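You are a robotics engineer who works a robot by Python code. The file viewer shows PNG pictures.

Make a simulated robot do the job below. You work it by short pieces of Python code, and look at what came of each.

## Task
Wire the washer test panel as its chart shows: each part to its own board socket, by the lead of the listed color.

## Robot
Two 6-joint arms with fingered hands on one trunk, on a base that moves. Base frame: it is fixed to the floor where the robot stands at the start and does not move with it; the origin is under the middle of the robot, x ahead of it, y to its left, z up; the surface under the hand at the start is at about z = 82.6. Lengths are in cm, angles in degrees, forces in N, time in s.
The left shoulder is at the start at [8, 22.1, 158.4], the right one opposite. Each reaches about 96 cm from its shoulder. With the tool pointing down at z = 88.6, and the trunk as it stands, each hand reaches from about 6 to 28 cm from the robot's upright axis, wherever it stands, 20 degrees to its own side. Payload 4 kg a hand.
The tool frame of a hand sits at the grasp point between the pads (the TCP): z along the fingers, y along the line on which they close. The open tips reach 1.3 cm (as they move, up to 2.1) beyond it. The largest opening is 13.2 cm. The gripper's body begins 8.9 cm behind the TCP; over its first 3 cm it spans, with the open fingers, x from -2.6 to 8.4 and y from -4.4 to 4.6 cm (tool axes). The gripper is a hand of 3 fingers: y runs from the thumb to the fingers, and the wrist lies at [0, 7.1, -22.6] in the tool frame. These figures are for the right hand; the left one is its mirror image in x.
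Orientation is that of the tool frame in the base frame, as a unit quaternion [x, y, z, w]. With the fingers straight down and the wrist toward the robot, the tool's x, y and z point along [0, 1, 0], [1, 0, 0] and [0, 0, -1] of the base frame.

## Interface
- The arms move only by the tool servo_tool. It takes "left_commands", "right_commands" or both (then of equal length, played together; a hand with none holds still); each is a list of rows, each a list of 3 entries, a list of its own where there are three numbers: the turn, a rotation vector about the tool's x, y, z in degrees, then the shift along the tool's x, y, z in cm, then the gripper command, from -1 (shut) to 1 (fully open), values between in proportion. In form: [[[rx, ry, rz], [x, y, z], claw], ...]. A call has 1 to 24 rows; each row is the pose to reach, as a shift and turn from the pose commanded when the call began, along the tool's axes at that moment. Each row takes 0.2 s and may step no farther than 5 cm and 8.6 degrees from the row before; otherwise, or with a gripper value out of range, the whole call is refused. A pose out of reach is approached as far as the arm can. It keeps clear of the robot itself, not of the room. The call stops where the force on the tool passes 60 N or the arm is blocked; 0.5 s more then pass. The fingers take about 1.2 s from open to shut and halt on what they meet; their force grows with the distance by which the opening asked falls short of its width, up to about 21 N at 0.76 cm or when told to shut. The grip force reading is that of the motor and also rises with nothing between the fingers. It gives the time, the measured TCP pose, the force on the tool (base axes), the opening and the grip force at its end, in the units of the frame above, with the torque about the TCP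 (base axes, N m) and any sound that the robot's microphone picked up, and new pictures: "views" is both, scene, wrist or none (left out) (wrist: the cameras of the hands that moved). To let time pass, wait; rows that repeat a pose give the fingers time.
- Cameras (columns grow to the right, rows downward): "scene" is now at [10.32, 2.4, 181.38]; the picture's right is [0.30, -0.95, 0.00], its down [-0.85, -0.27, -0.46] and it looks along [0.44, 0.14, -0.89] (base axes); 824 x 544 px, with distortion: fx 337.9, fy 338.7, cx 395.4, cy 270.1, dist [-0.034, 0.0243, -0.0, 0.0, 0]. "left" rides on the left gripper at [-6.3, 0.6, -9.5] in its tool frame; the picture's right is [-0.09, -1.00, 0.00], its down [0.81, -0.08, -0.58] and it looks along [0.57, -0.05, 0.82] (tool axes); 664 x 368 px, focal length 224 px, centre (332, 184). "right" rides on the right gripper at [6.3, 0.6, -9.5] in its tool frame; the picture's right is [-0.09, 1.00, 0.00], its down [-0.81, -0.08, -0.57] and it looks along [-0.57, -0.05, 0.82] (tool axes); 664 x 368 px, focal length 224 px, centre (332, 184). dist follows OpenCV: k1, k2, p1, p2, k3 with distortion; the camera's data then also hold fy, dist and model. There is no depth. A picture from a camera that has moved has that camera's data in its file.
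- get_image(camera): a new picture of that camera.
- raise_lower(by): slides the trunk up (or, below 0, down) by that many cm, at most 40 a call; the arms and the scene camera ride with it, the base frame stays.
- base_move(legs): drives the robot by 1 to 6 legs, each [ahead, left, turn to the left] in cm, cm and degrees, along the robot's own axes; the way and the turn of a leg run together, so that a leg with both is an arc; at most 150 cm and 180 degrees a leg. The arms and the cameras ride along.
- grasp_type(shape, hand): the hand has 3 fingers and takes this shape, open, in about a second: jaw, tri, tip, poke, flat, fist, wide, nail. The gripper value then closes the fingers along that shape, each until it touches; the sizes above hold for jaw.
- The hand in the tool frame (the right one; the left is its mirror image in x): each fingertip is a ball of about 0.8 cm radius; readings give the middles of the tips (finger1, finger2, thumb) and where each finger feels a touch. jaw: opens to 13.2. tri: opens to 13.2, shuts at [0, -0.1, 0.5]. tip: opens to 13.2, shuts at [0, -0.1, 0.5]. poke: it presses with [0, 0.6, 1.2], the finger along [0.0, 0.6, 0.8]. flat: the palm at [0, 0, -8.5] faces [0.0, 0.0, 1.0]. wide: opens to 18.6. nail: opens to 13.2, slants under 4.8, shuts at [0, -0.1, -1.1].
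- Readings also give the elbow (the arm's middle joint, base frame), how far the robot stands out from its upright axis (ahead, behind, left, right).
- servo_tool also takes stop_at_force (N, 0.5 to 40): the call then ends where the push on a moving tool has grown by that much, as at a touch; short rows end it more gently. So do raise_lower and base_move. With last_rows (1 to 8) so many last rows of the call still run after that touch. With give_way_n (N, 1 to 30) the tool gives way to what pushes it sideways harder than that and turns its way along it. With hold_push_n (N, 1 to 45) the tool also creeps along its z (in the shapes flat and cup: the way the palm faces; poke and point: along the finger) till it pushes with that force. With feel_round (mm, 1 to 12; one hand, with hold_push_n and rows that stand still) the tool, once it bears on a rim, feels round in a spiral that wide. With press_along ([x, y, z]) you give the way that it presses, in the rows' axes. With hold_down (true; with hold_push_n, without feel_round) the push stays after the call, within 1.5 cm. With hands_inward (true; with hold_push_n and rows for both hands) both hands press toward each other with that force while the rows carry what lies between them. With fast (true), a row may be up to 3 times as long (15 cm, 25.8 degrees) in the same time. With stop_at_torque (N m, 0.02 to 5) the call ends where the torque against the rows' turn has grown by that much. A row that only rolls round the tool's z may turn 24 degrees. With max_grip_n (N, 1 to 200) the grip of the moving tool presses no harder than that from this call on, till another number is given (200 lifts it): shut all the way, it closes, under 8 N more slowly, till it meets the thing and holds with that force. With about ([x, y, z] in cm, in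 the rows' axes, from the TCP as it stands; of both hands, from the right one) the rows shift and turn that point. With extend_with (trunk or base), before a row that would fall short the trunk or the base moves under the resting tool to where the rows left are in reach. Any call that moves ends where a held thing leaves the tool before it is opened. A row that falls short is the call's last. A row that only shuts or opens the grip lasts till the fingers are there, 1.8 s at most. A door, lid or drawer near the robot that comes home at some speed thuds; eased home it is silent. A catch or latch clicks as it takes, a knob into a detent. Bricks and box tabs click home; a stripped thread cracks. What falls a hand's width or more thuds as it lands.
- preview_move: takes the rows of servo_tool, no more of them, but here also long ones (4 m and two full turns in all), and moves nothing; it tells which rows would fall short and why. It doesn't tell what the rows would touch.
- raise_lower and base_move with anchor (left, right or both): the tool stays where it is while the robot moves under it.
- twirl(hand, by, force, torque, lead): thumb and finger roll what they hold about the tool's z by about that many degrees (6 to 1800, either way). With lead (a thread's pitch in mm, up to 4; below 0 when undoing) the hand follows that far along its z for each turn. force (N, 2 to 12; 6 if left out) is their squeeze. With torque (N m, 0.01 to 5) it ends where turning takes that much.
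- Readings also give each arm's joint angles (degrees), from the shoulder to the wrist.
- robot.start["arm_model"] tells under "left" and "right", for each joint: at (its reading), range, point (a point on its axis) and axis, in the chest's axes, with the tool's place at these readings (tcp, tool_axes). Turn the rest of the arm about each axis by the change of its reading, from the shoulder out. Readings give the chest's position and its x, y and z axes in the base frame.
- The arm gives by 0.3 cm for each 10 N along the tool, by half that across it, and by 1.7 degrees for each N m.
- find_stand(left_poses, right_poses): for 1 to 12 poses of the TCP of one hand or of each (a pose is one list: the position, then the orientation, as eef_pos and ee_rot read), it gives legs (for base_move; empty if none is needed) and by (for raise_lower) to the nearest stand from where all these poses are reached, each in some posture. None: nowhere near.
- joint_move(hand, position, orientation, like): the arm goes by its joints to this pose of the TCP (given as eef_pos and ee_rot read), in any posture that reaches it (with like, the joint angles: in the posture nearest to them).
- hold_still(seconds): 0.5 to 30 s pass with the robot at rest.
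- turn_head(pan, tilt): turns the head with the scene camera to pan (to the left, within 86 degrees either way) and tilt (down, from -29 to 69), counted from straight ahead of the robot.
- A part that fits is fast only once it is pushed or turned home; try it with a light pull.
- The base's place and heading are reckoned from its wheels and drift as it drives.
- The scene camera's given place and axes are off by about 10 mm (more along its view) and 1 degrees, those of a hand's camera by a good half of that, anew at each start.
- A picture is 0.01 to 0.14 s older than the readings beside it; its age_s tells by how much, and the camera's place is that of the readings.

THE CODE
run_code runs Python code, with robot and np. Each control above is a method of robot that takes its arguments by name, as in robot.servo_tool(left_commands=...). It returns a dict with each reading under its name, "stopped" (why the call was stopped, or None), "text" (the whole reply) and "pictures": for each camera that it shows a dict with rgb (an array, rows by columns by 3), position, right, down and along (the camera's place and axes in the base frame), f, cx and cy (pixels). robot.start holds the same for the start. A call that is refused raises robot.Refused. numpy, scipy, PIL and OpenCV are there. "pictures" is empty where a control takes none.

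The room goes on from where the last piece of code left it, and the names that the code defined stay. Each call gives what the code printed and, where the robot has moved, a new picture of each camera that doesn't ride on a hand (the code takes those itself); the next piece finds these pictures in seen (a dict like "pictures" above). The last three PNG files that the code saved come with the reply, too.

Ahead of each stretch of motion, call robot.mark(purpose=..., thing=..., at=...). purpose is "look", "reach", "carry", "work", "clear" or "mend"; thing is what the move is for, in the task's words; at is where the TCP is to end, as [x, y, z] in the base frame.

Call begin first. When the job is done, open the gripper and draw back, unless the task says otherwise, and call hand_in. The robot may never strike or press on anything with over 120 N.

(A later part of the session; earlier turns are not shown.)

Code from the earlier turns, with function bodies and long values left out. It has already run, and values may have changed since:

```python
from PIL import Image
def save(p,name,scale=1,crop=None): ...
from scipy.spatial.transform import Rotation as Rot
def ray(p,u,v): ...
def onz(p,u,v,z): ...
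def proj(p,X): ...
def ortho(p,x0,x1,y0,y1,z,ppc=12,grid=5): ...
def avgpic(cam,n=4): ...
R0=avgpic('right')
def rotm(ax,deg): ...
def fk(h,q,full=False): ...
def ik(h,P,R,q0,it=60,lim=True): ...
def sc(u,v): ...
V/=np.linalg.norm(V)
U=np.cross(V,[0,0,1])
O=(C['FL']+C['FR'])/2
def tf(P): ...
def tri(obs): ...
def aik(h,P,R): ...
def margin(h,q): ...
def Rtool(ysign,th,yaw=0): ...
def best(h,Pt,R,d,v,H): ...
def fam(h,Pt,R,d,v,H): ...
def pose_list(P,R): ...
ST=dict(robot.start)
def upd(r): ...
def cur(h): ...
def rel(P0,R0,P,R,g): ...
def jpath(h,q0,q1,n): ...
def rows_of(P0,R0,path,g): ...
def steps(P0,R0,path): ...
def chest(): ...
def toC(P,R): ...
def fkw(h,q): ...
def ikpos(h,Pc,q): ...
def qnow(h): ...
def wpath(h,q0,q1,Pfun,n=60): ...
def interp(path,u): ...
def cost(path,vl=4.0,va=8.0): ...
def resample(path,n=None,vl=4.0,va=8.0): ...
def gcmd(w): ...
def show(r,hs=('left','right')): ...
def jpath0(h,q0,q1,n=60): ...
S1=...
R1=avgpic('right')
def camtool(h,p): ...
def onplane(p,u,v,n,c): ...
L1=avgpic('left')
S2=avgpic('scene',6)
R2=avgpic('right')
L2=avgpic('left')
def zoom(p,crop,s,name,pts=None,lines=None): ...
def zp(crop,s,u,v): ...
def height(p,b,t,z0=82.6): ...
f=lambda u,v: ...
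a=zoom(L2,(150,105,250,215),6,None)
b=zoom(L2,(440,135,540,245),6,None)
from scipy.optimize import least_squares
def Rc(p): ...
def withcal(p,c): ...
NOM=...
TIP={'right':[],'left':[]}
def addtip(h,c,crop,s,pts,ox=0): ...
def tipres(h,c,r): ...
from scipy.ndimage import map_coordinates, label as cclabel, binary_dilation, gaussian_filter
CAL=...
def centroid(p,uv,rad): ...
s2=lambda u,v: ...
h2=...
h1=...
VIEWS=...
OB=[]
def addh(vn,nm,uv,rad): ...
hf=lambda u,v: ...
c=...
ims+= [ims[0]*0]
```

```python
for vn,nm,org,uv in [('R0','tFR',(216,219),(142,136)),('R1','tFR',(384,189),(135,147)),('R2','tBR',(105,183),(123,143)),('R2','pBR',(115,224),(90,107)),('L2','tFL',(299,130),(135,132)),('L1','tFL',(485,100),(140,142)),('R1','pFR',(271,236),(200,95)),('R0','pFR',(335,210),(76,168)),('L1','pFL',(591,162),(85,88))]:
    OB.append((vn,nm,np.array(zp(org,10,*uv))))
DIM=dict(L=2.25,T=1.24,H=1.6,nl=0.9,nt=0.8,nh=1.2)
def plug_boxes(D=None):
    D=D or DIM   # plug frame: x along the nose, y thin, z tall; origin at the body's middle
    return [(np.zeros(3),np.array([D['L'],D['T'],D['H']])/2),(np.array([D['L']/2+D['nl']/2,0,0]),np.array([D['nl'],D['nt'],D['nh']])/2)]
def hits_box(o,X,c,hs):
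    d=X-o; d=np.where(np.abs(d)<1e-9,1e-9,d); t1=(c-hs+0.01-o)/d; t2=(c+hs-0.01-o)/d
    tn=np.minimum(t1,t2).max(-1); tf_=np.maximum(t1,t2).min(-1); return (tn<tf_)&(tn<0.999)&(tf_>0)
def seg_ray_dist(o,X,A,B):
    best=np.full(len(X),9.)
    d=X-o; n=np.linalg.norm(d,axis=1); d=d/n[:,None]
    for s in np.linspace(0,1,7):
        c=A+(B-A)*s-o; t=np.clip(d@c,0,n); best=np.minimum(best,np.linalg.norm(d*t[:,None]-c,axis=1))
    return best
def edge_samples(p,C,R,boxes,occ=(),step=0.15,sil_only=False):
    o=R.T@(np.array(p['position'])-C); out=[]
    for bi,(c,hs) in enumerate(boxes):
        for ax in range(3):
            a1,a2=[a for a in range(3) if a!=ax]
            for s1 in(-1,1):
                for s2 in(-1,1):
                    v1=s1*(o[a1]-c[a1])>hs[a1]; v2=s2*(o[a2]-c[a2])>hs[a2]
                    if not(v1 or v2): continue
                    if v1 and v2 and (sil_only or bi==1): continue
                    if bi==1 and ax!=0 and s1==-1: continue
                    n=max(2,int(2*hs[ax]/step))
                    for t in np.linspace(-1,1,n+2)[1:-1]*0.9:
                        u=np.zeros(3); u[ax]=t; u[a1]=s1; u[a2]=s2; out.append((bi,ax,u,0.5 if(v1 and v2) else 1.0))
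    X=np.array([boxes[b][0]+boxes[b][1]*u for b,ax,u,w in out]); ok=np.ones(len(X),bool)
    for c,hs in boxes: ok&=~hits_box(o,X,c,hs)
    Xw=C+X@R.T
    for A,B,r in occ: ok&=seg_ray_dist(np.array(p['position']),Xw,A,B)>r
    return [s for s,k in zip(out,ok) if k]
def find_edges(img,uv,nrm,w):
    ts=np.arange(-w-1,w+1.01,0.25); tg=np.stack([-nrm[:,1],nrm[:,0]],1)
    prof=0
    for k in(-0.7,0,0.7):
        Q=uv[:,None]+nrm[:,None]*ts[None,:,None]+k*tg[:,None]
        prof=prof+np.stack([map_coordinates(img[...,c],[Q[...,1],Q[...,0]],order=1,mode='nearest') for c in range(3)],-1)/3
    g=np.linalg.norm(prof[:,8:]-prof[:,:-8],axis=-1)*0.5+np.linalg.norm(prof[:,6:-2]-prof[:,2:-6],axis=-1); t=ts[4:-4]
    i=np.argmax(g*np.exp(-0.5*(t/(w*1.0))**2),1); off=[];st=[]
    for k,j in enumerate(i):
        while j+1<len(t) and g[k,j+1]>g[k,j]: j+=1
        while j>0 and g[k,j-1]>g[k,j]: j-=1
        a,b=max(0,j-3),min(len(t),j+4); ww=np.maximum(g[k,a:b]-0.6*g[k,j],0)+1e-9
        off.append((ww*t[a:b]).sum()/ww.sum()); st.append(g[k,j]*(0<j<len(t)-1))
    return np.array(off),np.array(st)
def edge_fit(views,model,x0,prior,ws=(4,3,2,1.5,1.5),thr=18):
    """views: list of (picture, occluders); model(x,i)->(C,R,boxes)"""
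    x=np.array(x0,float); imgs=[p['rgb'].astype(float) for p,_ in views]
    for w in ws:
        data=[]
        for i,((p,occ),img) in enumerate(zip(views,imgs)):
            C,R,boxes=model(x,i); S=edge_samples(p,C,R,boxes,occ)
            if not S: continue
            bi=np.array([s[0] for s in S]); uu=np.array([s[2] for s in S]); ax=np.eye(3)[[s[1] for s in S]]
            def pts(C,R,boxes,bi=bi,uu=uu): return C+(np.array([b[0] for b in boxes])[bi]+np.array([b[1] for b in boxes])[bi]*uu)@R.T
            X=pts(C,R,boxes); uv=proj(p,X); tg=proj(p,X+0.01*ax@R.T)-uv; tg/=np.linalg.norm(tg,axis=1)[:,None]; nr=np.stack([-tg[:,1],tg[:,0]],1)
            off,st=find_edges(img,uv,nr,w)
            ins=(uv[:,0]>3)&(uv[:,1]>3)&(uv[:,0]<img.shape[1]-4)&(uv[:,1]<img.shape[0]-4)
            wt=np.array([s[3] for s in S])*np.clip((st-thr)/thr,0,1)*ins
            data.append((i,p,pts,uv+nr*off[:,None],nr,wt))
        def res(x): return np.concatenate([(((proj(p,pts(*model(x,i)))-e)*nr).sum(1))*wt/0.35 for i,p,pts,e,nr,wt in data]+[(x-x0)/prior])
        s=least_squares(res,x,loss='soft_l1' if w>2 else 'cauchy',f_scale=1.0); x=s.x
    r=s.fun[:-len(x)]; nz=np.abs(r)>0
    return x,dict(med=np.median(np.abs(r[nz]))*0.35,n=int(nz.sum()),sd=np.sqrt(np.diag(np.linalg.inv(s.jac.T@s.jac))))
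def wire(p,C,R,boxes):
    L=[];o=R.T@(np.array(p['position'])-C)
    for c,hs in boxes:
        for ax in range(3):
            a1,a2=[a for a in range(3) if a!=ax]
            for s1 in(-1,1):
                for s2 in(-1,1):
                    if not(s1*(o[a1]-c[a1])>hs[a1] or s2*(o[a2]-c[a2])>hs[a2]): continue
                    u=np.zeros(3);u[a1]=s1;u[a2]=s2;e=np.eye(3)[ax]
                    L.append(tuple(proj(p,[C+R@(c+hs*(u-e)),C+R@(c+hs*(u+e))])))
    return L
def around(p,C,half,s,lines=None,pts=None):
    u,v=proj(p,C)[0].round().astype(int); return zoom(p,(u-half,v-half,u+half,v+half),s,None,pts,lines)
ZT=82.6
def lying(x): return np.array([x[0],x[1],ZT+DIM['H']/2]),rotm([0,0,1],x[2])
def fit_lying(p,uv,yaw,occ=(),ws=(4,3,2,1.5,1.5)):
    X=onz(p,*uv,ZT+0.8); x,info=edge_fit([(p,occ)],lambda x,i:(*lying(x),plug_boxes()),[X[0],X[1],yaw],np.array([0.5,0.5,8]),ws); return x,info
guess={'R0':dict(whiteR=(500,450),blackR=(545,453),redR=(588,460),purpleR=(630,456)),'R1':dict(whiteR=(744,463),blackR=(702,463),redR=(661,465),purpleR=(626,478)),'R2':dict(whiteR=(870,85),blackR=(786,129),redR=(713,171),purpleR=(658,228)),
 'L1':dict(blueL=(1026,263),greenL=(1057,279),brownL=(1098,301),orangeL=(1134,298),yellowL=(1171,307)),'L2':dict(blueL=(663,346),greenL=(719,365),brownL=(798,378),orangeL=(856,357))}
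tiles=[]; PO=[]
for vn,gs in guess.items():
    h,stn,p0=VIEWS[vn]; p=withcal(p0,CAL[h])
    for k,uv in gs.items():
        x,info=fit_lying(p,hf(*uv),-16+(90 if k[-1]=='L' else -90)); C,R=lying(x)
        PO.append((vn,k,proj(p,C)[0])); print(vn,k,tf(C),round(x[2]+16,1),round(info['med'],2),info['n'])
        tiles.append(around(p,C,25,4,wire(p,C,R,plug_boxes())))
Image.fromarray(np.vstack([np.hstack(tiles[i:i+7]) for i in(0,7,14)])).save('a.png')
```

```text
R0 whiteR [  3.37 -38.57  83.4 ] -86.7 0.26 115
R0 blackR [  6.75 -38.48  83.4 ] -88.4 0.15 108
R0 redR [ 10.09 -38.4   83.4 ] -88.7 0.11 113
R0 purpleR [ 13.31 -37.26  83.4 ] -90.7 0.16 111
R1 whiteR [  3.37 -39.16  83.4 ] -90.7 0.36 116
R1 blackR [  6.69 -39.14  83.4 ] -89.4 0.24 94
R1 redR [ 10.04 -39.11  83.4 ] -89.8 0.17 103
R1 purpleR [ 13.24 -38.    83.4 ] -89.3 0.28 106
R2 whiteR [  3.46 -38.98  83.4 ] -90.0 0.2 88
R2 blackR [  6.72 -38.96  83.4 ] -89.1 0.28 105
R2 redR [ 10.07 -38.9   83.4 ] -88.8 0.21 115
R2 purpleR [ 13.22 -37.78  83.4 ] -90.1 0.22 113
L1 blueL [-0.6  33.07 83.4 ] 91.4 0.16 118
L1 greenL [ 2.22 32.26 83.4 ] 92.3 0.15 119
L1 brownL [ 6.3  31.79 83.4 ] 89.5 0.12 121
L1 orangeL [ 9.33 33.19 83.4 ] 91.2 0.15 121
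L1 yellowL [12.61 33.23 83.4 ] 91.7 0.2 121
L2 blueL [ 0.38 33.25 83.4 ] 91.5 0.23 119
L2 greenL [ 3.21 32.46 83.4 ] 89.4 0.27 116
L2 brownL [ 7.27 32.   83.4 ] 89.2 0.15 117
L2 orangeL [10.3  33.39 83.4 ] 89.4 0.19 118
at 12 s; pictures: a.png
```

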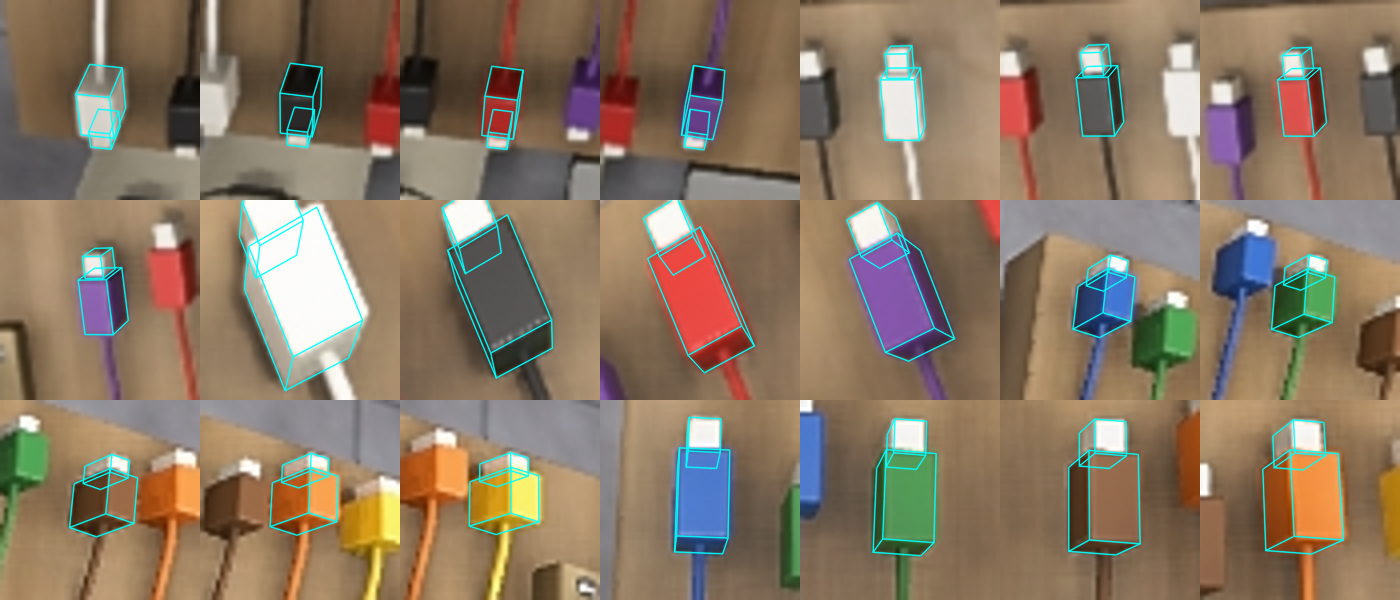

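```python
g2=dict(yellowL=(175,535),yellowR=(595,538),orangeR=(594,581),brownR=(611,636),greenR=(606,676),blueR=(594,715),purpleL=(682,546),redL=(697,603),blackL=(698,648),whiteL=(700,690),redR=(1119,604),blackR=(1125,648),whiteR=(1133,691),greenL=(165,673))
g1=dict(yellowL=(175,507),orangeL=(152,535),brownL=(145,568),greenL=(107,597),blueL=(77,616),yellowR=(484,684),orangeR=(461,715),brownR=(446,762),greenR=(422,787),blueR=(393,808),purpleL=(548,727),redL=(530,775),blackL=(507,807),whiteL=(485,839),purpleR=(899,946),redR=(896,989))
tiles=[]
for vn,gs,f in(('S2',g2,s2),('S1',g1,sc)):
    p=VIEWS[vn][2]
    for k,uv in gs.items():
        x,info=fit_lying(p,f(*uv),-16+(90 if k[-1]=='L' else -90),ws=(2,1.5,1.5)); C,R=lying(x)
        PO.append((vn,k,proj(p,C)[0])); tiles.append(around(p,C,11,6,wire(p,C,R,plug_boxes())))
Image.fromarray(np.vstack([np.hstack(tiles[i:i+10]) for i in(0,10,20)])).save('a.png')
HOLES=['J%d'%i for i in range(1,10)]+['pump','lid','hot','cold','level','probe','shifter','buzzer','cap']
def BA(verbose=True,extra=None):
    obs=OB+PO; names=sorted({o[1] for o in obs}); vns=sorted({o[0] for o in obs})
    idx={}; x0=[]; sg=[]
    def add(k,v,s):
        v=np.atleast_1d(np.array(v,float)); idx[k]=slice(len(x0),len(x0)+len(v)); x0.extend(v); sg.extend(np.broadcast_to(s,v.shape))
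    add('right',np.zeros(6),0.6); add('left',np.zeros(6),0.6); add('scene',np.zeros(6),1.0)
    add('st1',[50.3,13.5,-16,0],[5,5,5,0.1]); add('st2',[50.3,13.5,-16,0],[5,5,5,1e-4])
    add('z',[82.6,86,86,83.8],[0.15,3,3,3]); add('r',0.82,0.04)
    for vn in vns: add('v'+vn,np.zeros(6),[0.06]*3+[0.12]*3 if vn[0]!='S' else [0.1]*3+[0.15]*3)
    zi=lambda n:(1,0) if n[0]=='J' else (2,0) if n in HOLES else (0,0) if n[0]=='t' and n[1] in'FB' else (3,0) if n[0]=='p' and n[1] in'FB' else (0,0.8)
    for n in names:
        vn,_,uv=[o for o in obs if o[1]==n][0]; X=tf(onz(VIEWS[vn][2],*uv,84.5)); add('p'+n,X[:2],50)
    x0=np.array(x0); sg=np.array(sg)
    byv={vn:[o for o in obs if o[0]==vn] for vn in vns}
    def P3(x,n): i,dz=zi(n); return np.r_[x[idx['p'+n]],x[idx['z']][i]+dz]
    def vres(x,vn):
        h,stn,p=VIEWS[vn]; st=x[idx['st%d'%stn]]; q=withcal(p,x[idx[h]]+x[idx['v'+vn]])
        X=np.array([P3(x,o[1]) for o in byv[vn]])@rotm([0,0,1],st[2]).T+np.array([st[0],st[1],st[3]])
        return proj(q,X)-np.array([o[2] for o in byv[vn]])
    def res(x):
        r=[(x-x0)/sg]
        for vn in vns: r.append((vres(x,vn)/np.array([[0.2 if o[1] in HOLES else 0.4] for o in byv[vn]])).ravel())
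        for h in TIP: r.append(tipres(h,x[idx[h]],x[idx['r']][0])/0.1)
        J=np.array([x[idx['p'+n]] for n in HOLES[:9]])
        gr=np.c_[[1]*5+[0]*4,[0]*5+[1]*4]; r.append((J[:5,0]-J[:5,0].mean())/0.01); r.append((J[5:,0]-J[5:,0].mean())/0.01)
        pit=(J[0,1]-J[4,1])/4; r.append((J[:,1]-pit*np.array([2,1,0,-1,-2,1.5,0.5,-0.5,-1.5]))/0.01)
        r.append(np.array([x[idx['ptFR']][0]+x[idx['ptFL']][0]])/0.01)
        if extra: r.append(extra(lambda k:x[idx[k]],lambda n:P3(x,n)))
        return np.concatenate(r)
    s=least_squares(res,x0,loss='soft_l1',f_scale=2,x_scale='jac'); x=s.x; sd=np.sqrt(np.diag(np.linalg.inv(s.jac.T@s.jac)))
    if verbose:
        for k in('right','left','scene','st1','st2','z','r'): print(k,x[idx[k]],'+-',sd[idx[k]])
        for vn in vns: print(vn,'rms',np.sqrt((vres(x,vn)**2).mean()).round(2),x[idx['v'+vn]])
    return {k:x[idx[k]] for k in idx},{n:P3(x,n) for n in names}
import time; t0=time.time(); B,LM=BA(); print(time.time()-t0)
for n in LM: print(n,LM[n])
```

```text
right [-0.29  0.51  0.62 -0.52 -0.34 -0.54] +- [0.05 0.05 0.09 0.17 0.16 0.16]
left [-0.46  0.14 -0.05 -0.5  -0.17  0.56] +- [0.08 0.08 0.1  0.23 0.21 0.17]
scene [ 0.35  0.61 -0.51 -1.01  0.54 -1.32] +- [0.43 0.45 0.21 0.27 0.25 0.16]
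st1 [ 48.77  13.16 -14.77   0.03] +- [0.1  0.12 0.22 0.07]
st2 [ 48.88  13.01 -15.03  -0.  ] +- [0.08 0.1  0.2  0.  ]
z [82.23 85.45 85.54 83.16] +- [0.11 0.18 0.11 0.14]
r [0.83] +- [0.02]
L1 rms 0.23 [ 0.02  0.01 -0.   -0.03  0.03  0.04]
L2 rms 0.13 [-0.01 -0.01 -0.02  0.01 -0.02 -0.03]
R0 rms 0.17 [ 0.   -0.    0.01  0.01 -0.02  0.  ]
R1 rms 0.14 [ 0.02  0.01  0.01 -0.03  0.05 -0.08]
R2 rms 0.07 [-0.02  0.01 -0.03 -0.   -0.03  0.06]
S1 rms 0.11 [ 0.    0.02 -0.03 -0.03 -0.01 -0.05]
S2 rms 0.14 [ 0.   -0.01  0.03  0.01  0.03  0.02]
13.61222529411316
J1 [27.61  8.04 85.45]
J2 [27.61  4.02 85.45]
J3 [27.61 -0.   85.45]
J4 [27.61 -4.02 85.45]
J5 [27.61 -8.03 85.45]
J6 [22.19  6.03 85.45]
J7 [22.19  2.01 85.45]
J8 [22.19 -2.01 85.45]
J9 [22.19 -6.03 85.45]
blackL [ 7.19 -3.8  83.03]
blackR [  7.17 -36.31  83.03]
blueL [ 2.24 36.33 83.03]
blueR [ 2.1   3.79 83.03]
brownL [ 9.25 34.93 83.03]
brownR [ 7.94  2.42 83.03]
buzzer [ 22.42 -19.07  85.54]
cap [ 22.43 -28.61  85.54]
cold [34.5   9.01 85.54]
greenL [ 5.13 35.47 83.03]
greenR [ 4.89  2.97 83.03]
hot [34.53 18.02 85.54]
level [34.49 -0.01 85.54]
lid [22.45 19.03 85.54]
orangeL [12.4  36.3  83.03]
orangeR [12.43  3.79 83.03]
pBR [ 49.29 -34.05  83.16]
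pFL [18.4  34.02 83.16]
pFR [ 18.14 -34.07  83.16]
probe [34.48 -9.04 85.54]
pump [22.52 28.54 85.54]
purpleL [15.11 -2.74 83.03]
purpleR [ 13.85 -35.23  83.03]
redL [10.61 -3.81 83.03]
redR [ 10.59 -36.31  83.03]
shifter [ 34.49 -18.06  85.54]
tBR [ 49.39 -39.86  82.23]
tFL [ 0.07 39.92 82.23]
tFR [ -0.07 -39.94  82.23]
whiteL [ 3.99 -3.75 83.03]
whiteR [  3.81 -36.27  83.03]
yellowL [15.84 36.32 83.03]
yellowR [15.83  3.81 83.03]
at 12 s; pictures: a.png
```

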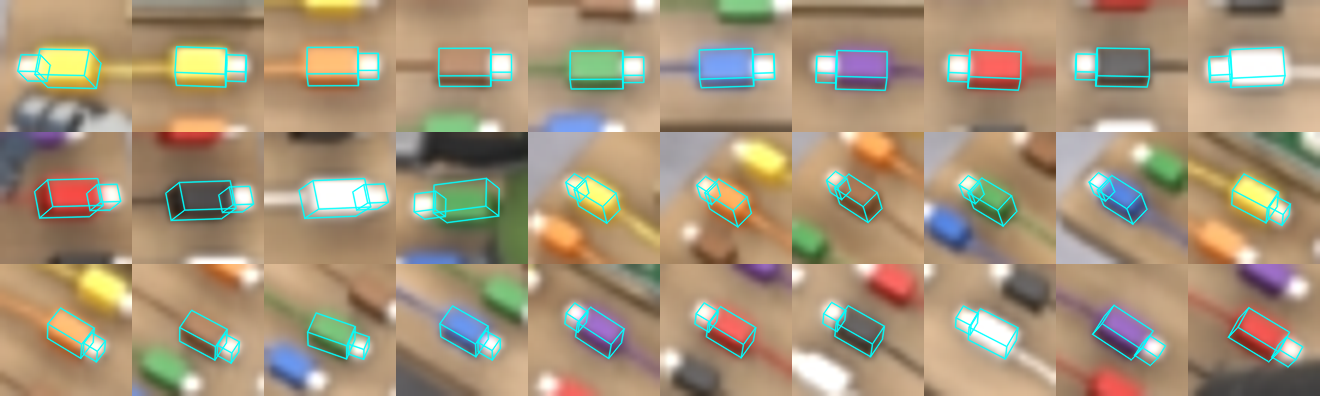

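```python
def applyBA():
    global O,U,V,RT,ZT,HEAD
    for h in CAL: CAL[h]=B[h].copy()
    HEAD=B['st2'][2]; RT=rotm([0,0,1],HEAD); U,V=RT[:,0].copy(),RT[:,1].copy(); O=np.array([B['st2'][0],B['st2'][1],0]); ZT=B['z'][0]
applyBA()
def fw(P): return O+RT@np.array(P,float)
ct=withcal(NOM['right'],CAL['right'])
print('open 2.4')
for nm,(u,v),x in [('f1 j1 cap',(856,264),2.15),('f1 j2 cap',(1032,345),2.35),('f1 j2 disc L',(950,348),2.3),('f1 j2 disc R',(1116,372),2.3),('f1 j1 disc L',(812,265),2.1),('f1 j1 disc R',(900,266),2.1),('f2 j1 cap',(832,362),-0.25),('th j1',(535,372),0.0),('th j2 cap',(345,452),1.15)]:
    print(nm,onplane(ct,*hf(u,v),[1,0,0],x))
print('open 13.2')
for nm,(u,v),x in [('f1 j1 cap',(1072,258),2.15),('f1 j2 cap',(1175,365),2.35),('th j1',(370,378),0.0),('th j2 cap',(258,483),1.15)]:
    print(nm,onplane(ct,*hf(u,v),[1,0,0],x))
p=withcal(R2,CAL['right']); f=lambda u,v:zp((265,245),9,u,v)
print('label h',height(p,f(556,65),f(519,101),83.2),height(p,f(830,745),f(808,831),83.2))
for nm,pts,z in [('label',[(369,148),(519,101),(808,831),(657,858)],84.7),('sock',[(245,471),(438,428),(526,660),(336,696)],85.54),('hole',[(322,516),(397,501),(441,622),(364,634)],85.54)]:
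    print(nm,np.array([tf(onz(p,*f(*q),z)) for q in pts]))
Image.fromarray(np.hstack([zoom(R2,(100,110,340,368),3,None),zoom(R2,(340,110,664,368),3,None)])).save('a.png')
```

```text
open 2.4
f1 j1 cap [ 2.15  3.35 -1.59]
f1 j2 cap [ 2.35  4.33 -4.74]
f1 j2 disc L [ 2.3   3.46 -4.61]
f1 j2 disc R [ 2.3   4.89 -5.28]
f1 j1 disc L [ 2.1   2.62 -1.37]
f1 j1 disc R [ 2.1   4.08 -1.71]
f2 j1 cap [-0.25  3.32 -1.24]
th j1 [ 0.   -3.23 -1.22]
th j2 cap [ 1.15 -4.98 -4.63]
open 13.2
f1 j1 cap [ 2.15  6.75 -2.03]
f1 j2 cap [ 2.35  5.46 -5.28]
th j1 [ 0.   -7.22 -1.02]
th j2 cap [ 1.15 -5.94 -5.15]
label h 1.0600091847753532 1.2475074359774823
label [[ 21.11 -23.11  84.7 ]
 [ 19.21 -23.14  84.7 ]
 [ 19.27 -15.03  84.7 ]
 [ 21.08 -14.98  84.7 ]]
sock [[ 23.5  -20.41  85.54]
 [ 21.05 -20.38  85.54]
 [ 21.11 -17.84  85.54]
 [ 23.49 -17.83  85.54]]
hole [[ 22.8  -19.76  85.54]
 [ 21.85 -19.74  85.54]
 [ 21.9  -18.4   85.54]
 [ 22.86 -18.43  85.54]]
at 12 s; pictures: a.png
```

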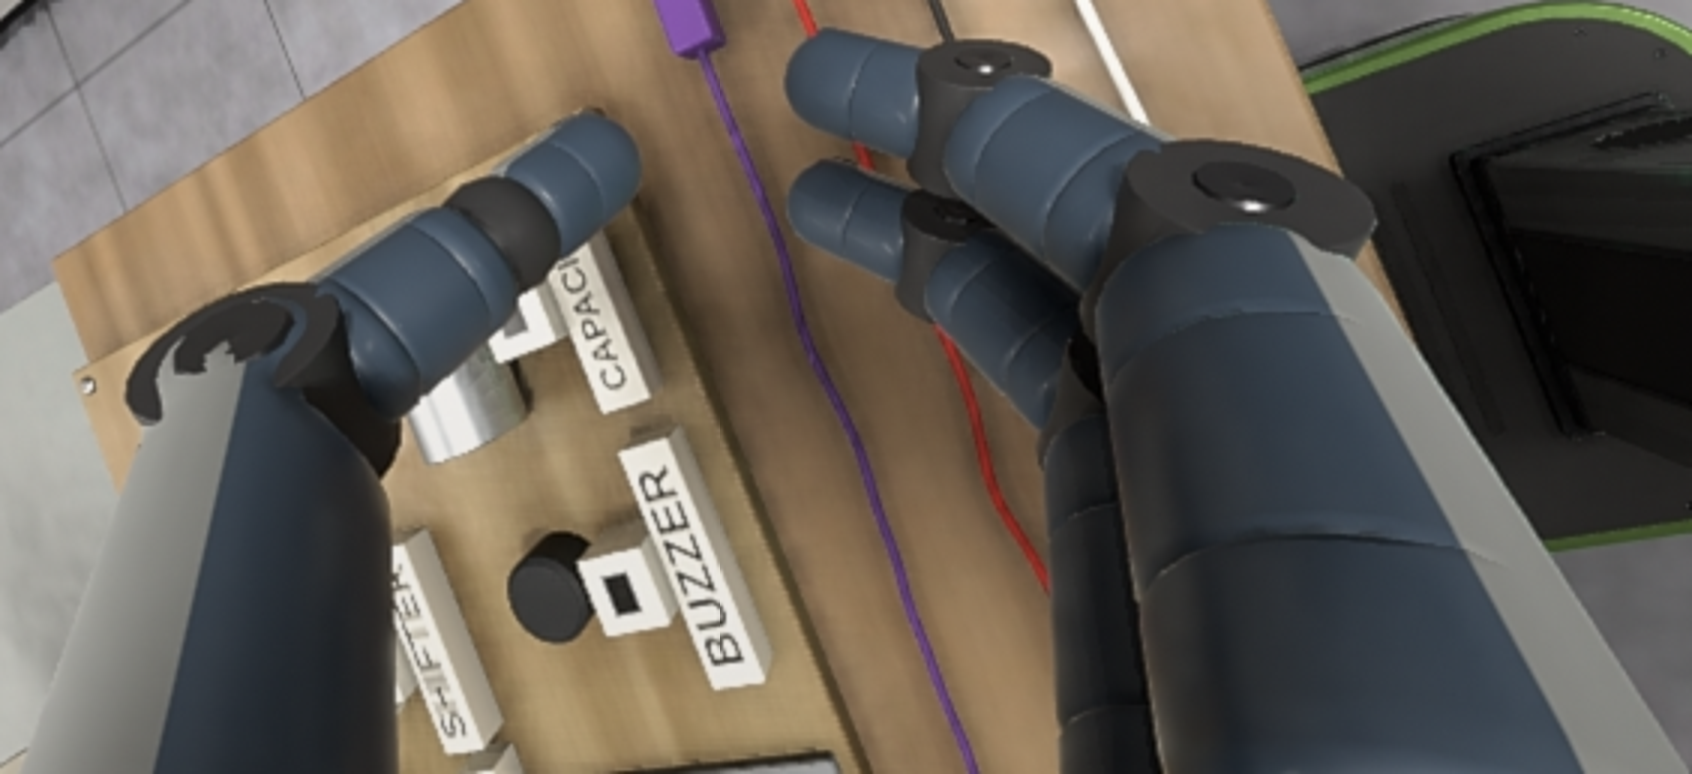

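```python
SX={'right':1,'left':-1}
RHO=25.0
def Gtool(h): return np.array([-0.6*SX[h],0.0,0.46])
def plug_in_tool(h,a,eps=0,psi=0):
    """columns: plug x (nose), y (thin), z (tall) in the tool frame"""
    s=SX[h]; r=np.radians(RHO); a=np.radians(a)
    q=np.array([s*np.cos(r),np.sin(r),0]); z=np.array([0,0,1.])
    n=np.cos(a)*q+np.sin(a)*z; up=np.sin(a)*q-np.cos(a)*z
    M=np.stack([n,np.cross(up,n),up],1)
    # eps raises the thumb side, psi swings the hand's body toward the fingers' side
    return M@(rotm([0,0,1],s*psi)@rotm([1,0,0],s*eps)).T
def hand_spheres(h,w):
    S=[]; k=w-2.4
    def chain(pts,rs):
        for (A,ra),(B_,rb) in zip(zip(pts,rs),zip(pts[1:],rs[1:])):
            for t in np.linspace(0,1,6): S.append(np.r_[np.array(A)+(np.array(B_)-np.array(A))*t,ra+(rb-ra)*t])
    for x in(-1.2,1.2): chain([(x,w/2+0.85,0.5),(x,3.33+k*0.32,-1.3-k*0.06),(x,4.5+k*0.1,-4.4-k*0.06),(x,3.2,-9.5)],[0.8,0.88,0.98,1.1])
    chain([(0,-w/2-0.95,0.42),(0,-3.25-k*0.37,-1.3),(0,-5.0-k*0.1,-4.3-k*0.05),(0,-3.3,-9.5)],[0.8,0.88,1.05,1.15])
    for y in(-2,0,2): S.append([0,y,-11.1,2.7])
    S+= [[6.9,0.6,-10.4,1.7],[0,0.5,-14.7,4],[0,2.6,-17.2,4],[0,7.07,-22.57,6]]
    S=np.array(S); S[:,0]*=SX[h]; return S
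def scene_boxes():
    zt=ZT; zs=B['z'][2]; bx={'table':((0,-40,0),(50,40,zt)),'panel':((18.2,-34,0),(49,34,zt+1.0)),'pcb':((18.7,-11.3,0),(29.9,11.3,zt+1.6)),'chart':((41,-22,0),(50,22,zt+35))}
    for n in HOLES:
        u,v,z=LM[n]
        if n[0]=='J': bx[n]=((u-2.9,v-1.28,0),(u+1.1,v+1.28,zs))
        else:
            bx[n]=((u-1.25,v-1.28,0),(u+1.2,v+1.28,zs)); bx['l'+n]=((u-3.25,v-4.1,0),(u-1.25,v+4.1,zt+2.25))
    return bx
def clear(h,w,P,R,bx,skip=()):
    S=hand_spheres(h,w); X=P+S[:,:3]@R.T; out={}
    for n,(lo,hi) in bx.items():
        if n in skip: continue
        lo=np.array(lo);hi=np.array(hi); dd=np.maximum(lo-X,X-hi); dist=np.linalg.norm(np.maximum(dd,0),axis=1)+np.minimum(dd.max(1),0)-S[:,3]
        out[n]=(round(float(dist.min()),2),int(dist.argmin()))
    return sorted(out.items(),key=lambda kv:kv[1])
def pick_pose(h,C,Rp,a=58,eps=0,psi=0,s0=-0.55,h0=0.15,dy=0):
    R=Rp@plug_in_tool(h,a,eps,psi).T
    return np.array(C)+Rp@np.array([s0,dy*SX[h],h0])-R@Gtool(h),R
def qfam(h,P,R):
    s=aik(h,*toC(P,R)); s=[q for q in s if (q[5]<0 and q[6]<0) or (q[5]>0 and q[4]<0)]
    if not s: return None
    q=max(s,key=lambda q:margin(h,q)); return ik(h,*toC(P,R),q,lim=False)[0]
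bx=scene_boxes()
for n in LM:
    if n[-1] in'LR' and n[0] not in 't' and n[1] not in'FB':
        u,v,z=LM[n]; bx[n]=((u-.62,v-1.13,0),(u+.62,v+1.13,ZT+1.6))
for n in['purpleR','purpleL','yellowL','yellowR','orangeL','redL','blueL','whiteL','whiteR']:
    h='right' if n[-1]=='R' else 'left'; Rp=rotm([0,0,1],-90*SX[h])
    for a,eps,psi in[(58,0,0),(55,10,0),(55,10,8)]:
        P,R=pick_pose(h,LM[n],Rp,a,eps,psi,h0=0.15+0.012*eps); q=qfam(h,fw(P),RT@R)
        S=hand_spheres(h,0.9); X=P+S[:,:3]@R.T
        print(n,a,eps,psi,'tips z',(X[[0,18,36],2]-ZT),clear(h,1.5,P,R,bx,(n,))[:3],None if q is None else q.round(0))
def plug_up(h): # plug standing nose down, its top side toward the hand's outer side
    s=SX[h]; n=np.array([0,0,-1.]); up=np.array([0,-s,0.]); return np.stack([n,np.cross(up,n),up],1)
for h,ns in(('left',['J1','lid','J3','cold','J5','pump','hot','J8','J9']),('right',['level','J2','shifter','J4','buzzer','J6','J7','probe','cap'])):
    for n in ns:
        P,R=pick_pose(h,LM[n]+[0,0,1.13],plug_up(h)); q=qfam(h,fw(P),RT@R)
        print(h,n,clear(h,0.5,P,R,scene_boxes())[:2],None if q is None else (q.round(0),round(margin(h,q))))
```

```text
purpleR 58 0 0 tips z [0.93 2.78 0.93] [('lcap', (-0.43, 47)), ('panel', (-0.09, 45)), ('table', (0.02, 36))] None
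purpleR 55 10 0 tips z [0.8  2.73 1.32] [('table', (0.06, 0)), ('redR', (0.06, 2)), ('lcap', (0.37, 47))] None
purpleR 55 10 8 tips z [0.8  2.73 1.32] [('redR', (-0.24, 2)), ('table', (0.06, 0)), ('lcap', (0.91, 47))] None
purpleL 58 0 0 tips z [0.93 2.78 0.93] [('pcb', (-0.91, 44)), ('J9', (-0.81, 46)), ('panel', (-0.52, 41))] [ -59.   34.    0.   28.  -50.  -81. -147.]
purpleL 55 10 0 tips z [0.8  2.73 1.32] [('J9', (-0.83, 46)), ('pcb', (-0.08, 43)), ('redL', (-0.07, 5))] [ -61.   28.    0.   39.  -57.  -83. -142.]
purpleL 55 10 8 tips z [0.8  2.73 1.32] [('redL', (-0.15, 5)), ('J9', (-0.02, 46)), ('table', (0.06, 0))] [ -63.   22.    0.   49.  -58.  -80. -148.]
yellowL 58 0 0 tips z [0.93 2.78 0.93] [('lpump', (-1.42, 45)), ('panel', (-0.58, 41)), ('orangeL', (-0.4, 3))] None
yellowL 55 10 0 tips z [0.8  2.73 1.32] [('orangeL', (-0.65, 3)), ('lpump', (-0.64, 44)), ('panel', (0.04, 40))] [ -13.  -17.    0.   94.  -56.  -48. -178.]
yellowL 55 10 8 tips z [0.8  2.73 1.32] [('orangeL', (-0.7, 3)), ('lpump', (-0.4, 44)), ('panel', (-0.06, 39))] None
yellowR 58 0 0 tips z [0.93 2.78 0.93] [('pcb', (-1.05, 43)), ('J6', (-0.85, 44)), ('panel', (-0.74, 39))] [ -57.   25.    0.   45.  -51.  -82. -155.]
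yellowR 55 10 0 tips z [0.8  2.73 1.32] [('J6', (-0.88, 44)), ('orangeR', (-0.68, 3)), ('pcb', (-0.47, 40))] [ -59.   20.    0.   52.  -57.  -82. -148.]
yellowR 55 10 8 tips z [0.8  2.73 1.32] [('orangeR', (-0.73, 3)), ('pcb', (-0.32, 41)), ('J6', (-0.25, 44))] [ -61.   15.    0.   59.  -58.  -78. -153.]
orangeL 58 0 0 tips z [0.93 2.78 0.93] [('brownL', (-0.54, 3)), ('yellowL', (-0.2, 38)), ('table', (0.02, 36))] None
orangeL 55 10 0 tips z [0.8  2.73 1.32] [('brownL', (-0.84, 3)), ('yellowL', (-0.15, 38)), ('table', (0.06, 0))] [ -15.  -22.    0.   98.  -58.  -50. -175.]
orangeL 55 10 8 tips z [0.8  2.73 1.32] [('brownL', (-0.84, 3)), ('table', (0.06, 0)), ('yellowL', (0.11, 38))] None
redL 58 0 0 tips z [0.93 2.78 0.93] [('blackL', (-0.41, 3)), ('table', (0.02, 36)), ('purpleL', (1.27, 38))] [ -64.   30.    0.   36.  -48.  -86. -147.]
redL 55 10 0 tips z [0.8  2.73 1.32] [('blackL', (-0.67, 3)), ('table', (0.06, 0)), ('purpleL', (1.3, 38))] [ -66.   25.    0.   44.  -55.  -88. -141.]
redL 55 10 8 tips z [0.8  2.73 1.32] [('blackL', (-0.72, 3)), ('table', (0.06, 0)), ('purpleL', (1.49, 36))] [ -68.   20.    0.   52.  -56.  -85. -146.]
blueL 58 0 0 tips z [0.93 2.78 0.93] [('greenL', (-1.04, 39)), ('table', (0.02, 36)), ('brownL', (1.94, 45))] [ -26.  -31.    0.  104.  -54.  -62. -175.]
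blueL 55 10 0 tips z [0.8  2.73 1.32] [('greenL', (-0.75, 38)), ('table', (0.06, 0)), ('brownL', (2.33, 44))] [ -28.  -35.    0.  105.  -62.  -57. -161.]
blueL 55 10 8 tips z [0.8  2.73 1.32] [('greenL', (-0.71, 39)), ('table', (0.06, 0)), ('brownL', (2.89, 44))] [ -27.  -39.    0.  106.  -64.  -49. -163.]
whiteL 58 0 0 tips z [0.93 2.78 0.93] [('blackL', (-0.44, 38)), ('table', (0.02, 36)), ('redL', (2.37, 43))] [ -71.   23.    0.   47.  -45.  -94. -146.]
whiteL 55 10 0 tips z [0.8  2.73 1.32] [('blackL', (-0.4, 38)), ('table', (0.06, 0)), ('redL', (2.56, 43))] [ -74.   20.    0.   52.  -52.  -95. -139.]
whiteL 55 10 8 tips z [0.8  2.73 1.32] [('blackL', (-0.13, 37)), ('table', (0.06, 0)), ('redL', (2.98, 41))] [ -76.   16.    0.   58.  -54.  -92. -144.]
whiteR 58 0 0 tips z [0.93 2.78 0.93] [('blackR', (-0.26, 38)), ('table', (0.02, 36)), ('redR', (2.56, 43))] None
whiteR 55 10 0 tips z [0.8  2.73 1.32] [('blackR', (-0.21, 38)), ('table', (0.06, 0)), ('redR', (2.74, 43))] [  -2.  -34.    0.  105.  -59.  -35. -179.]
whiteR 55 10 8 tips z [0.8  2.73 1.32] [('blackR', (0.04, 37)), ('table', (0.06, 0)), ('redR', (3.17, 41))] None
left J1 [('J1', (-0.03, 18)), ('pcb', (1.36, 18))] (array([  -1.,    2.,    0.,   88., -129.,   52.,  -30.]), 35)
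left lid [('lid', (0.02, 18)), ('llid', (1.09, 18))] (array([  17.,   -4.,    0.,   94., -123.,   67.,  -42.]), 41)
left J3 [('J3', (-0.03, 18)), ('J2', (0.04, 19))] (array([ -13.,    3.,    0.,   86., -136.,   44.,  -20.]), 28)
left cold [('cold', (0.02, 18)), ('chart', (0.84, 47))] (array([   0.,   13.,    0.,   74., -127.,   52.,  -34.]), 37)
left J5 [('J5', (-0.03, 18)), ('J4', (0.03, 19))] (array([ -23.,    8.,    0.,   81., -145.,   36.,   -8.]), 19)
left pump [('pump', (0.02, 18)), ('lpump', (1.09, 18))] (array([  30.,    1.,    0.,   88., -121.,   78.,  -50.]), 37)
left hot [('hot', (0.02, 18)), ('chart', (0.8, 47))] (array([  11.,   14.,    0.,   72., -123.,   61.,  -42.]), 41)
left J8 [('J8', (-0.03, 18)), ('J7', (0.03, 19))] (array([ -18.,   -4.,    0.,   94., -141.,   41.,  -13.]), 23)
left J9 [('J9', (-0.03, 18)), ('J8', (0.03, 19))] (array([ -24.,   -2.,    0.,   91., -147.,   37.,   -6.]), 17)
right level [('level', (0.02, 18)), ('chart', (0.84, 47))] (array([  -6.,   14.,    0.,   72., -129.,   48.,  -31.]), 35)
right J2 [('J2', (-0.03, 18)), ('J3', (0.04, 19))] (array([ -12.,    4.,    0.,   85., -134.,   45.,  -22.]), 30)
right shifter [('shifter', (0.02, 18)), ('chart', (0.85, 47))] (array([  16.,   18.,    0.,   67., -121.,   66.,  -47.]), 43)
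right J4 [('J4', (-0.03, 18)), ('J5', (0.03, 19))] (array([  -1.,    3.,    0.,   87., -128.,   54.,  -32.]), 36)
right buzzer [('buzzer', (0.02, 18)), ('lbuzzer', (1.09, 18))] (array([  23.,   -0.,    0.,   90., -122.,   74.,  -46.]), 41)
right J6 [('J6', (-0.03, 18)), ('J7', (0.04, 19))] (array([ -17.,   -4.,    0.,   93., -138.,   43.,  -16.]), 26)
right J7 [('J7', (-0.03, 18)), ('J8', (0.03, 19))] (array([ -11.,   -5.,    0.,   95., -134.,   47.,  -23.]), 30)
right probe [('probe', (0.02, 18)), ('chart', (0.86, 47))] (array([   5.,   14.,    0.,   72., -124.,   57.,  -39.]), 40)
right cap [('cap', (0.02, 18)), ('lcap', (1.09, 18))] (array([  35.,    7.,    0.,   82., -121.,   83.,  -54.]), 32)
at 12 s; pictures: none, as the robot has not moved
```

```python
JOB={'purple':('J1','level'),'yellow':('lid','J2'),'orange':('J3','shifter'),'blue':('cold','J4'),'white':('J5','buzzer'),'black':('pump','J6'),'red':('hot','J7'),'green':('J8','probe'),'brown':('J9','cap')}
def famT(h,P,R,d,v,H,sign=-1):
    s=aik(h,np.array(P)-np.array([-d,v,H]),R)
    s=[q for q in s if (q[5]<0 and q[6]*sign>0) or (q[5]>0 and q[4]*sign>0)]
    if not s: return -99
    return max(margin(h,q) for q in s)
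def poses(cols):
    out=[]
    for c in cols:
        for h,e,n in(('left','L',JOB[c][0]),('right','R',JOB[c][1])):
            P,R=pick_pose(h,LM[c+e],rotm([0,0,1],-90*SX[h]),58,0,0); out.append((c+e,h,P,R)); out.append((c+e+'^',h,P+[0,2*SX[h],3],R))
            P,R=pick_pose(h,LM[n]+[0,0,1.13],plug_up(h)); out.append((n,h,P,R))
    return out
print(tf(ST['chest position']))
for cols,vs in((['purple','red','black','white'],(0,-4,-8,-12,-16)),(['yellow','orange','brown','green','blue'],(0,4,8,12,16))):
    ps=poses(cols); print(cols)
    for d in(25.5,29):
      for H in(146,149,152):
        row=[]
        for v in vs:
            m=[(round(famT(h,P,R,d,v,H)),n) for n,h,P,R in ps]; row.append((v,min(m)))
        print(d,H,row)
ps=poses(list(JOB))
for d in(25.5,29):
  for H in(138,142,146):
    print('plus',d,H,[(v,min((round(famT(h,P,R,d,v,H,1)),n) for n,h,P,R in ps)) for v in(3.2,0,-2)])
```

```text
[-25.47   3.16 146.19]
['purple', 'red', 'black', 'white']
25.5 146 [(0, (-99, 'blackR')), (-4, (-99, 'blackR')), (-8, (-99, 'purpleR')), (-12, (-7, 'purpleR^')), (-16, (-3, 'purpleR^'))]
25.5 149 [(0, (-99, 'blackR')), (-4, (-99, 'purpleR')), (-8, (-6, 'purpleR^')), (-12, (-2, 'purpleR^')), (-16, (1, 'purpleR^'))]
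25.5 152 [(0, (-99, 'purpleL')), (-4, (-6, 'purpleR^')), (-8, (-2, 'purpleR^')), (-12, (2, 'purpleR^')), (-16, (4, 'J6'))]
29 146 [(0, (-99, 'blackR')), (-4, (-99, 'blackR')), (-8, (-99, 'blackR^')), (-12, (-99, 'purpleR^')), (-16, (-5, 'purpleR^'))]
29 149 [(0, (-99, 'blackR')), (-4, (-99, 'blackR^')), (-8, (-99, 'purpleR^')), (-12, (-5, 'purpleR^')), (-16, (-99, 'hot'))]
29 152 [(0, (-99, 'blackL')), (-4, (-99, 'purpleL')), (-8, (-4, 'purpleR^')), (-12, (-99, 'hot')), (-16, (-99, 'hot'))]
['yellow', 'orange', 'brown', 'green', 'blue']
25.5 146 [(0, (-99, 'blueL')), (4, (-99, 'brownL')), (8, (-99, 'orangeL')), (12, (-99, 'yellowL^')), (16, (-6, 'yellowL^'))]
25.5 149 [(0, (-99, 'brownL')), (4, (-99, 'orangeL')), (8, (-99, 'yellowL^')), (12, (-5, 'yellowL^')), (16, (-1, 'yellowL^'))]
25.5 152 [(0, (-99, 'orangeL')), (4, (-99, 'yellowL^')), (8, (-4, 'yellowL^')), (12, (0, 'yellowL^')), (16, (3, 'yellowL^'))]
29 146 [(0, (-99, 'blueL')), (4, (-99, 'blueL^')), (8, (-99, 'brownL^')), (12, (-99, 'orangeL^')), (16, (-7, 'yellowL^'))]
29 149 [(0, (-99, 'blueL')), (4, (-99, 'brownL^')), (8, (-99, 'orangeL^')), (12, (-7, 'yellowL^')), (16, (-3, 'yellowL^'))]
29 152 [(0, (-99, 'brownL')), (4, (-99, 'orangeL^')), (8, (-6, 'yellowL^')), (12, (-99, 'shifter')), (16, (-99, 'shifter'))]
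plus 25.5 138 [(3.2, (-99, 'J5')), (0, (-8, 'J6')), (-2, (-99, 'J6'))]
plus 25.5 142 [(3.2, (-8, 'J9')), (0, (-3, 'J6')), (-2, (-6, 'J6'))]
plus 25.5 146 [(3.2, (-2, 'J9')), (0, (3, 'J6')), (-2, (-1, 'J6'))]
plus 29 138 [(3.2, (-99, 'J9')), (0, (-5, 'J6')), (-2, (-99, 'J6'))]
plus 29 142 [(3.2, (-5, 'J9')), (0, (0, 'J6')), (-2, (-3, 'J6'))]
plus 29 146 [(3.2, (-99, 'purpleL')), (0, (-99, 'yellowR')), (-2, (-99, 'yellowR'))]
at 12 s; pictures: none, as the robot has not moved
```

```python
for eps in(0,10):
  for v in(3.2,0):
    for H in(146,150,154,158):
        row=[]
        for c in JOB:
            for h,n in zip(('left','right'),JOB[c]):
                P,R=pick_pose(h,LM[n]+[0,0,1.13],plug_up(h),58,eps); row.append((round(famT(h,P,R,25.5,v,H,1)),n))
        print(eps,v,H,sorted(row)[:6])
for v in(3.2,0):
  for H in(142,146,148):
    row=[]
    for c in JOB:
        for h,e in(('left','L'),('right','R')):
            P,R=pick_pose(h,LM[c+e],rotm([0,0,1],-90*SX[h]),56,8,0); row.append((round(famT(h,P,R,25.5,v,H,1)),c+e))
    print('pick',v,H,sorted(row)[:6])
for n in('purpleR','purpleL'):
    h='right' if n[-1]=='R' else 'left'
    P,R=pick_pose(h,LM[n],rotm([0,0,1],-90*SX[h]),56,8,0); print(n,np.round(aik(h,*toC(fw(P),RT@R))))
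```

```text
0 3.2 146 [(-2, 'J9'), (0, 'J5'), (5, 'J8'), (9, 'J6'), (12, 'J3'), (14, 'J2')]
0 3.2 150 [(5, 'J9'), (8, 'J5'), (13, 'J8'), (16, 'J6'), (20, 'J3'), (22, 'J2')]
0 3.2 154 [(15, 'J9'), (21, 'J5'), (22, 'J8'), (25, 'J6'), (30, 'J3'), (31, 'J7')]
0 3.2 158 [(18, 'shifter'), (30, 'hot'), (32, 'J9'), (33, 'probe'), (34, 'cold'), (34, 'level')]
0 0 146 [(3, 'J6'), (4, 'J9'), (5, 'J5'), (10, 'J2'), (10, 'J7'), (11, 'J8')]
0 0 150 [(10, 'J6'), (11, 'J9'), (13, 'J5'), (17, 'J7'), (18, 'J2'), (18, 'J8')]
0 0 154 [(20, 'J6'), (21, 'J9'), (25, 'J5'), (27, 'J7'), (27, 'J8'), (28, 'J2')]
0 0 158 [(25, 'hot'), (27, 'shifter'), (32, 'level'), (34, 'cold'), (34, 'probe'), (35, 'J6')]
10 3.2 146 [(-99, 'J5'), (-99, 'J6'), (-99, 'J8'), (-99, 'J9'), (-5, 'J3'), (-1, 'J2')]
10 3.2 150 [(-99, 'J5'), (-99, 'J8'), (-99, 'J9'), (-3, 'J6'), (3, 'J3'), (7, 'J2')]
10 3.2 154 [(-99, 'J9'), (-7, 'J5'), (1, 'J8'), (7, 'J6'), (13, 'J3'), (17, 'J2')]
10 3.2 158 [(3, 'J9'), (17, 'J8'), (18, 'J5'), (23, 'J6'), (31, 'J3'), (31, 'J7')]
10 0 146 [(-99, 'J5'), (-99, 'J6'), (-99, 'J9'), (-7, 'J2'), (-7, 'J7'), (-6, 'J8')]
10 0 150 [(-99, 'J5'), (-99, 'J6'), (-99, 'J9'), (0, 'J2'), (0, 'J7'), (1, 'J8')]
10 0 154 [(-3, 'J6'), (-2, 'J9'), (2, 'J5'), (9, 'J7'), (10, 'J8'), (11, 'J2')]
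10 0 158 [(13, 'J6'), (15, 'J9'), (23, 'J5'), (25, 'J7'), (26, 'J8'), (29, 'J2')]
pick 3.2 142 [(13, 'blueR'), (15, 'whiteL'), (16, 'greenR'), (19, 'blackL'), (19, 'brownR'), (22, 'redL')]
pick 3.2 146 [(17, 'blueR'), (20, 'greenR'), (21, 'whiteL'), (24, 'blackL'), (24, 'brownR'), (28, 'redL')]
pick 3.2 148 [(14, 'purpleL'), (20, 'blueR'), (23, 'greenR'), (24, 'whiteL'), (26, 'brownR'), (27, 'redL')]
pick 0 142 [(13, 'blueR'), (15, 'whiteL'), (16, 'greenR'), (18, 'blackL'), (19, 'brownR'), (22, 'redL')]
pick 0 146 [(18, 'blueR'), (20, 'whiteL'), (21, 'greenR'), (23, 'blackL'), (24, 'brownR'), (27, 'redL')]
pick 0 148 [(21, 'blueR'), (22, 'whiteL'), (23, 'greenR'), (26, 'blackL'), (27, 'brownR'), (28, 'yellowR')]
purpleR [[ -5. -19.   0.  96. -52. -42. 173.]
 [ -5. -19.   0.  96. 128.  42.  -7.]]
purpleL [[ -61.   29.    0.   36.  -56.  -82. -142.]
 [ -61.   29.    0.   36.  124.   82.   38.]]
at 12 s; pictures: none, as the robot has not moved
```

```python
def qplus(h,P,R,pref=None):
    s=aik(h,*toC(P,R)); s=[q for q in s if (q[5]<0 and q[6]>0) or (q[5]>0 and q[4]>0)]
    if pref=='B': s=[q for q in s if q[5]>0]
    if pref=='A': s=[q for q in s if q[5]<0]
    if not s: return None
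    q=max(s,key=lambda q:margin(h,q)); return ik(h,*toC(P,R),q,lim=False)[0]
def W(P,R): return fw(P),RT@R
def T(P,R): return tf(P),RT.T@R
def pathclear(h,path,w,bx,skip=()):
    return [clear(h,w,*T(P,R),bx,skip)[0] for P,R in path]
Pp,Rp_=pick_pose('right',LM['purpleR'],rotm([0,0,1],-90),56,8,0,h0=0.24)
PhR,RhR=W(Pp+[0,2.5,6.5],Rp_); qh=qplus('right',PhR,RhR,'B'); print(qh)
path=jpath0('right',qnow('right'),qh,12)
for (P,R),c in zip(path,pathclear('right',path,2.4,bx)): print(tf(P),c)
Pp2,Rp2=pick_pose('left',LM['purpleL'],rotm([0,0,1],90),56,8,0,h0=0.24)
PhL,RhL=W([10,22,95],Rp2); qh2=qplus('left',PhL,RhL,'B'); print(qh2)
path=jpath0('left',qnow('left'),qh2,12)
for (P,R),c in zip(path,pathclear('left',path,13.2,bx)): print(tf(P),c)
```

```text
[-10.93 -20.94   0.   108.38 132.45  53.31 -13.57]
[ 11.95 -29.4   93.14] ('table', (8.56, 0))
[ 15.39 -21.42  89.7 ] ('lbuzzer', (4.86, 36))
[ 18.09 -12.87  89.79] ('lbuzzer', (4.65, 36))
[20.24 -5.56 93.4 ] ('J9', (5.85, 18))
[22.05 -1.09 99.61] ('J9', (10.98, 57))
[ 23.66  -0.45 106.85] ('J9', (13.27, 57))
[ 25.03  -3.73 113.21] ('chart', (13.34, 36))
[ 25.93 -10.11 117.01] ('chart', (12.46, 36))
[ 26.03 -18.04 117.17] ('chart', (12.34, 36))
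[ 24.99 -25.63 113.53] ('chart', (13.62, 41))
[ 22.6  -31.16 106.85] ('buzzer', (15.75, 58))
[ 18.86 -33.44  98.59] ('cap', (11.42, 47))
[ 14.01 -32.1   90.51] ('lcap', (5.36, 36))
[-45.38 -16.22   0.   112.3  125.29  87.16   3.66]
[ 2.27 32.77 94.03] ('brownL', (9.21, 36))
[ 4.71 23.12 88.27] ('table', (4.43, 0))
[ 5.59 11.59 86.81] ('table', (2.76, 18))
[ 5.72  0.69 90.38] ('blueR', (5.51, 18))
[ 6.17 -7.05 98.17] ('blueR', (10.75, 57))
[  7.76  -9.92 107.99] ('whiteL', (15.33, 57))
[ 10.73  -7.57 116.95] ('blueR', (19.28, 60))
[ 14.58  -1.11 122.42] ('blueR', (19.08, 60))
[ 18.18   7.32 122.92] ('chart', (16.33, 36))
[ 20.21  15.28 118.54] ('chart', (14.11, 36))
[ 19.63  20.81 110.83] ('chart', (14.28, 36))
[ 16.08  22.99 102.19] ('lid', (14.49, 36))
[10. 22. 95.] ('lid', (7.76, 36))
at 12 s; pictures: none, as the robot has not moved
```

```python
def rewind(h,q0,q1,n=80,lift=3):
    out=[];qs=[]
    for s in np.linspace(0,1,n+1):
        q=q0+(q1-q0)*s; t=2*s-1; k=0.65*abs(t)**3+0.35*abs(t)
        q[5]=q0[5]*k if t<0 else q1[5]*k
        e=0.5-0.5*np.cos(np.pi*s); e=0.5*e+0.5*s; q[4]=q0[4]+(q1[4]-q0[4])*e
        q[3]+=lift*np.sin(np.pi*s)
        qs.append(q); out.append(fkw(h,q))
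    return out,np.array(qs)
def armspheres(h,q,w):
    Cp,Ca=chest(); p,R,pts,axs=fk(h,q,True); S=hand_spheres(h,w); X=Cp+(p+S[:,:3]@R.T)@Ca.T
    fa=np.array([Cp+Ca@(pts[2]+(pts[4]-pts[2])*t) for t in np.linspace(0,1,8)])
    return np.vstack([np.c_[X,S[:,3]],np.c_[fa,np.full(8,5.5)]])
def armgap(qL,qR,wl=2,wr=2):
    A=armspheres('left',qL,wl);B_=armspheres('right',qR,wr)
    return (np.linalg.norm(A[:,None,:3]-B_[None,:,:3],axis=2)-A[:,None,3]-B_[None,:,3]).min()
PhL,RhL=W([8,30,94],Rp2); qh2=qplus('left',PhL,RhL,'B'); print(qh2)
pR0,qsR=rewind('right',qnow('right'),qh,lift=4); pL0,qsL=rewind('left',qnow('left'),qh2,lift=4)
for i in range(0,81,6): print(tf(pR0[i][0]),clear('right',2.4,*T(*pR0[i]),bx)[0],tf(pL0[i][0]),clear('left',2.4,*T(*pL0[i]),bx)[0],round(armgap(qsL[i],qsR[i]),1))
print(cost(pR0)[-1],cost(pL0)[-1])
pR=resample(pR0,12); pL=resample(pL0,12)
```

```text
[-34.1  -26.72   0.   118.01 126.45  75.24   0.9 ]
[ 11.95 -29.4   93.14] ('table', (8.56, 0)) [ 2.27 32.77 94.03] ('blueL', (8.67, 0)) 19.8
[ 19.08 -22.27  93.21] ('buzzer', (6.2, 0)) [ 8.73 22.89 91.13] ('table', (6.64, 0)) 19.5
[ 22.9  -14.39  95.36] ('buzzer', (7.78, 18)) [10.78 12.25 91.59] ('table', (7.27, 18)) 18.7
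[24.39 -7.61 99.4 ] ('J9', (11.06, 18)) [10.31  3.24 95.15] ('brownR', (8.74, 18)) 10.6
[ 24.61  -3.11 104.81] ('chart', (13.66, 36)) [  9.14  -2.93 101.05] ('blackL', (14.62, 18)) 5.4
[ 24.44  -1.47 110.72] ('chart', (13.81, 36)) [  8.59  -5.8  108.08] ('greenR', (16.77, 57)) 1.5
[ 24.45  -2.78 116.03] ('chart', (13.79, 36)) [  9.39  -5.42 114.82] ('greenR', (20.25, 57)) 2.9
[ 24.9   -6.55 119.58] ('chart', (13.45, 36)) [ 11.65  -2.31 119.83] ('table', (22.43, 60)) 4.5
[ 25.71 -11.81 120.52] ('chart', (12.81, 37)) [ 14.95   2.62 122.03] ('table', (22.26, 60)) 6.7
[ 26.52 -17.62 118.61] ('chart', (11.9, 36)) [ 18.45   8.45 120.92] ('chart', (20.49, 36)) 12.1
[ 26.74 -23.04 114.02] ('chart', (11.68, 36)) [ 21.03  14.39 116.64] ('chart', (17.79, 36)) 15.9
[ 25.64 -27.39 107.38] ('chart', (13.17, 41)) [ 21.46  19.96 109.91] ('chart', (17.21, 36)) 17.2
[ 22.48 -30.36  99.75] ('cap', (12.67, 0)) [ 18.53  24.91 102.15] ('pump', (15.35, 0)) 17.1
[ 16.62 -31.91  92.52] ('cap', (6.22, 37)) [11.36 28.97 95.49] ('brownL', (10.72, 0)) 16.9
43.25951498213307 47.94683102330776
at 12 s; pictures: none, as the robot has not moved
```

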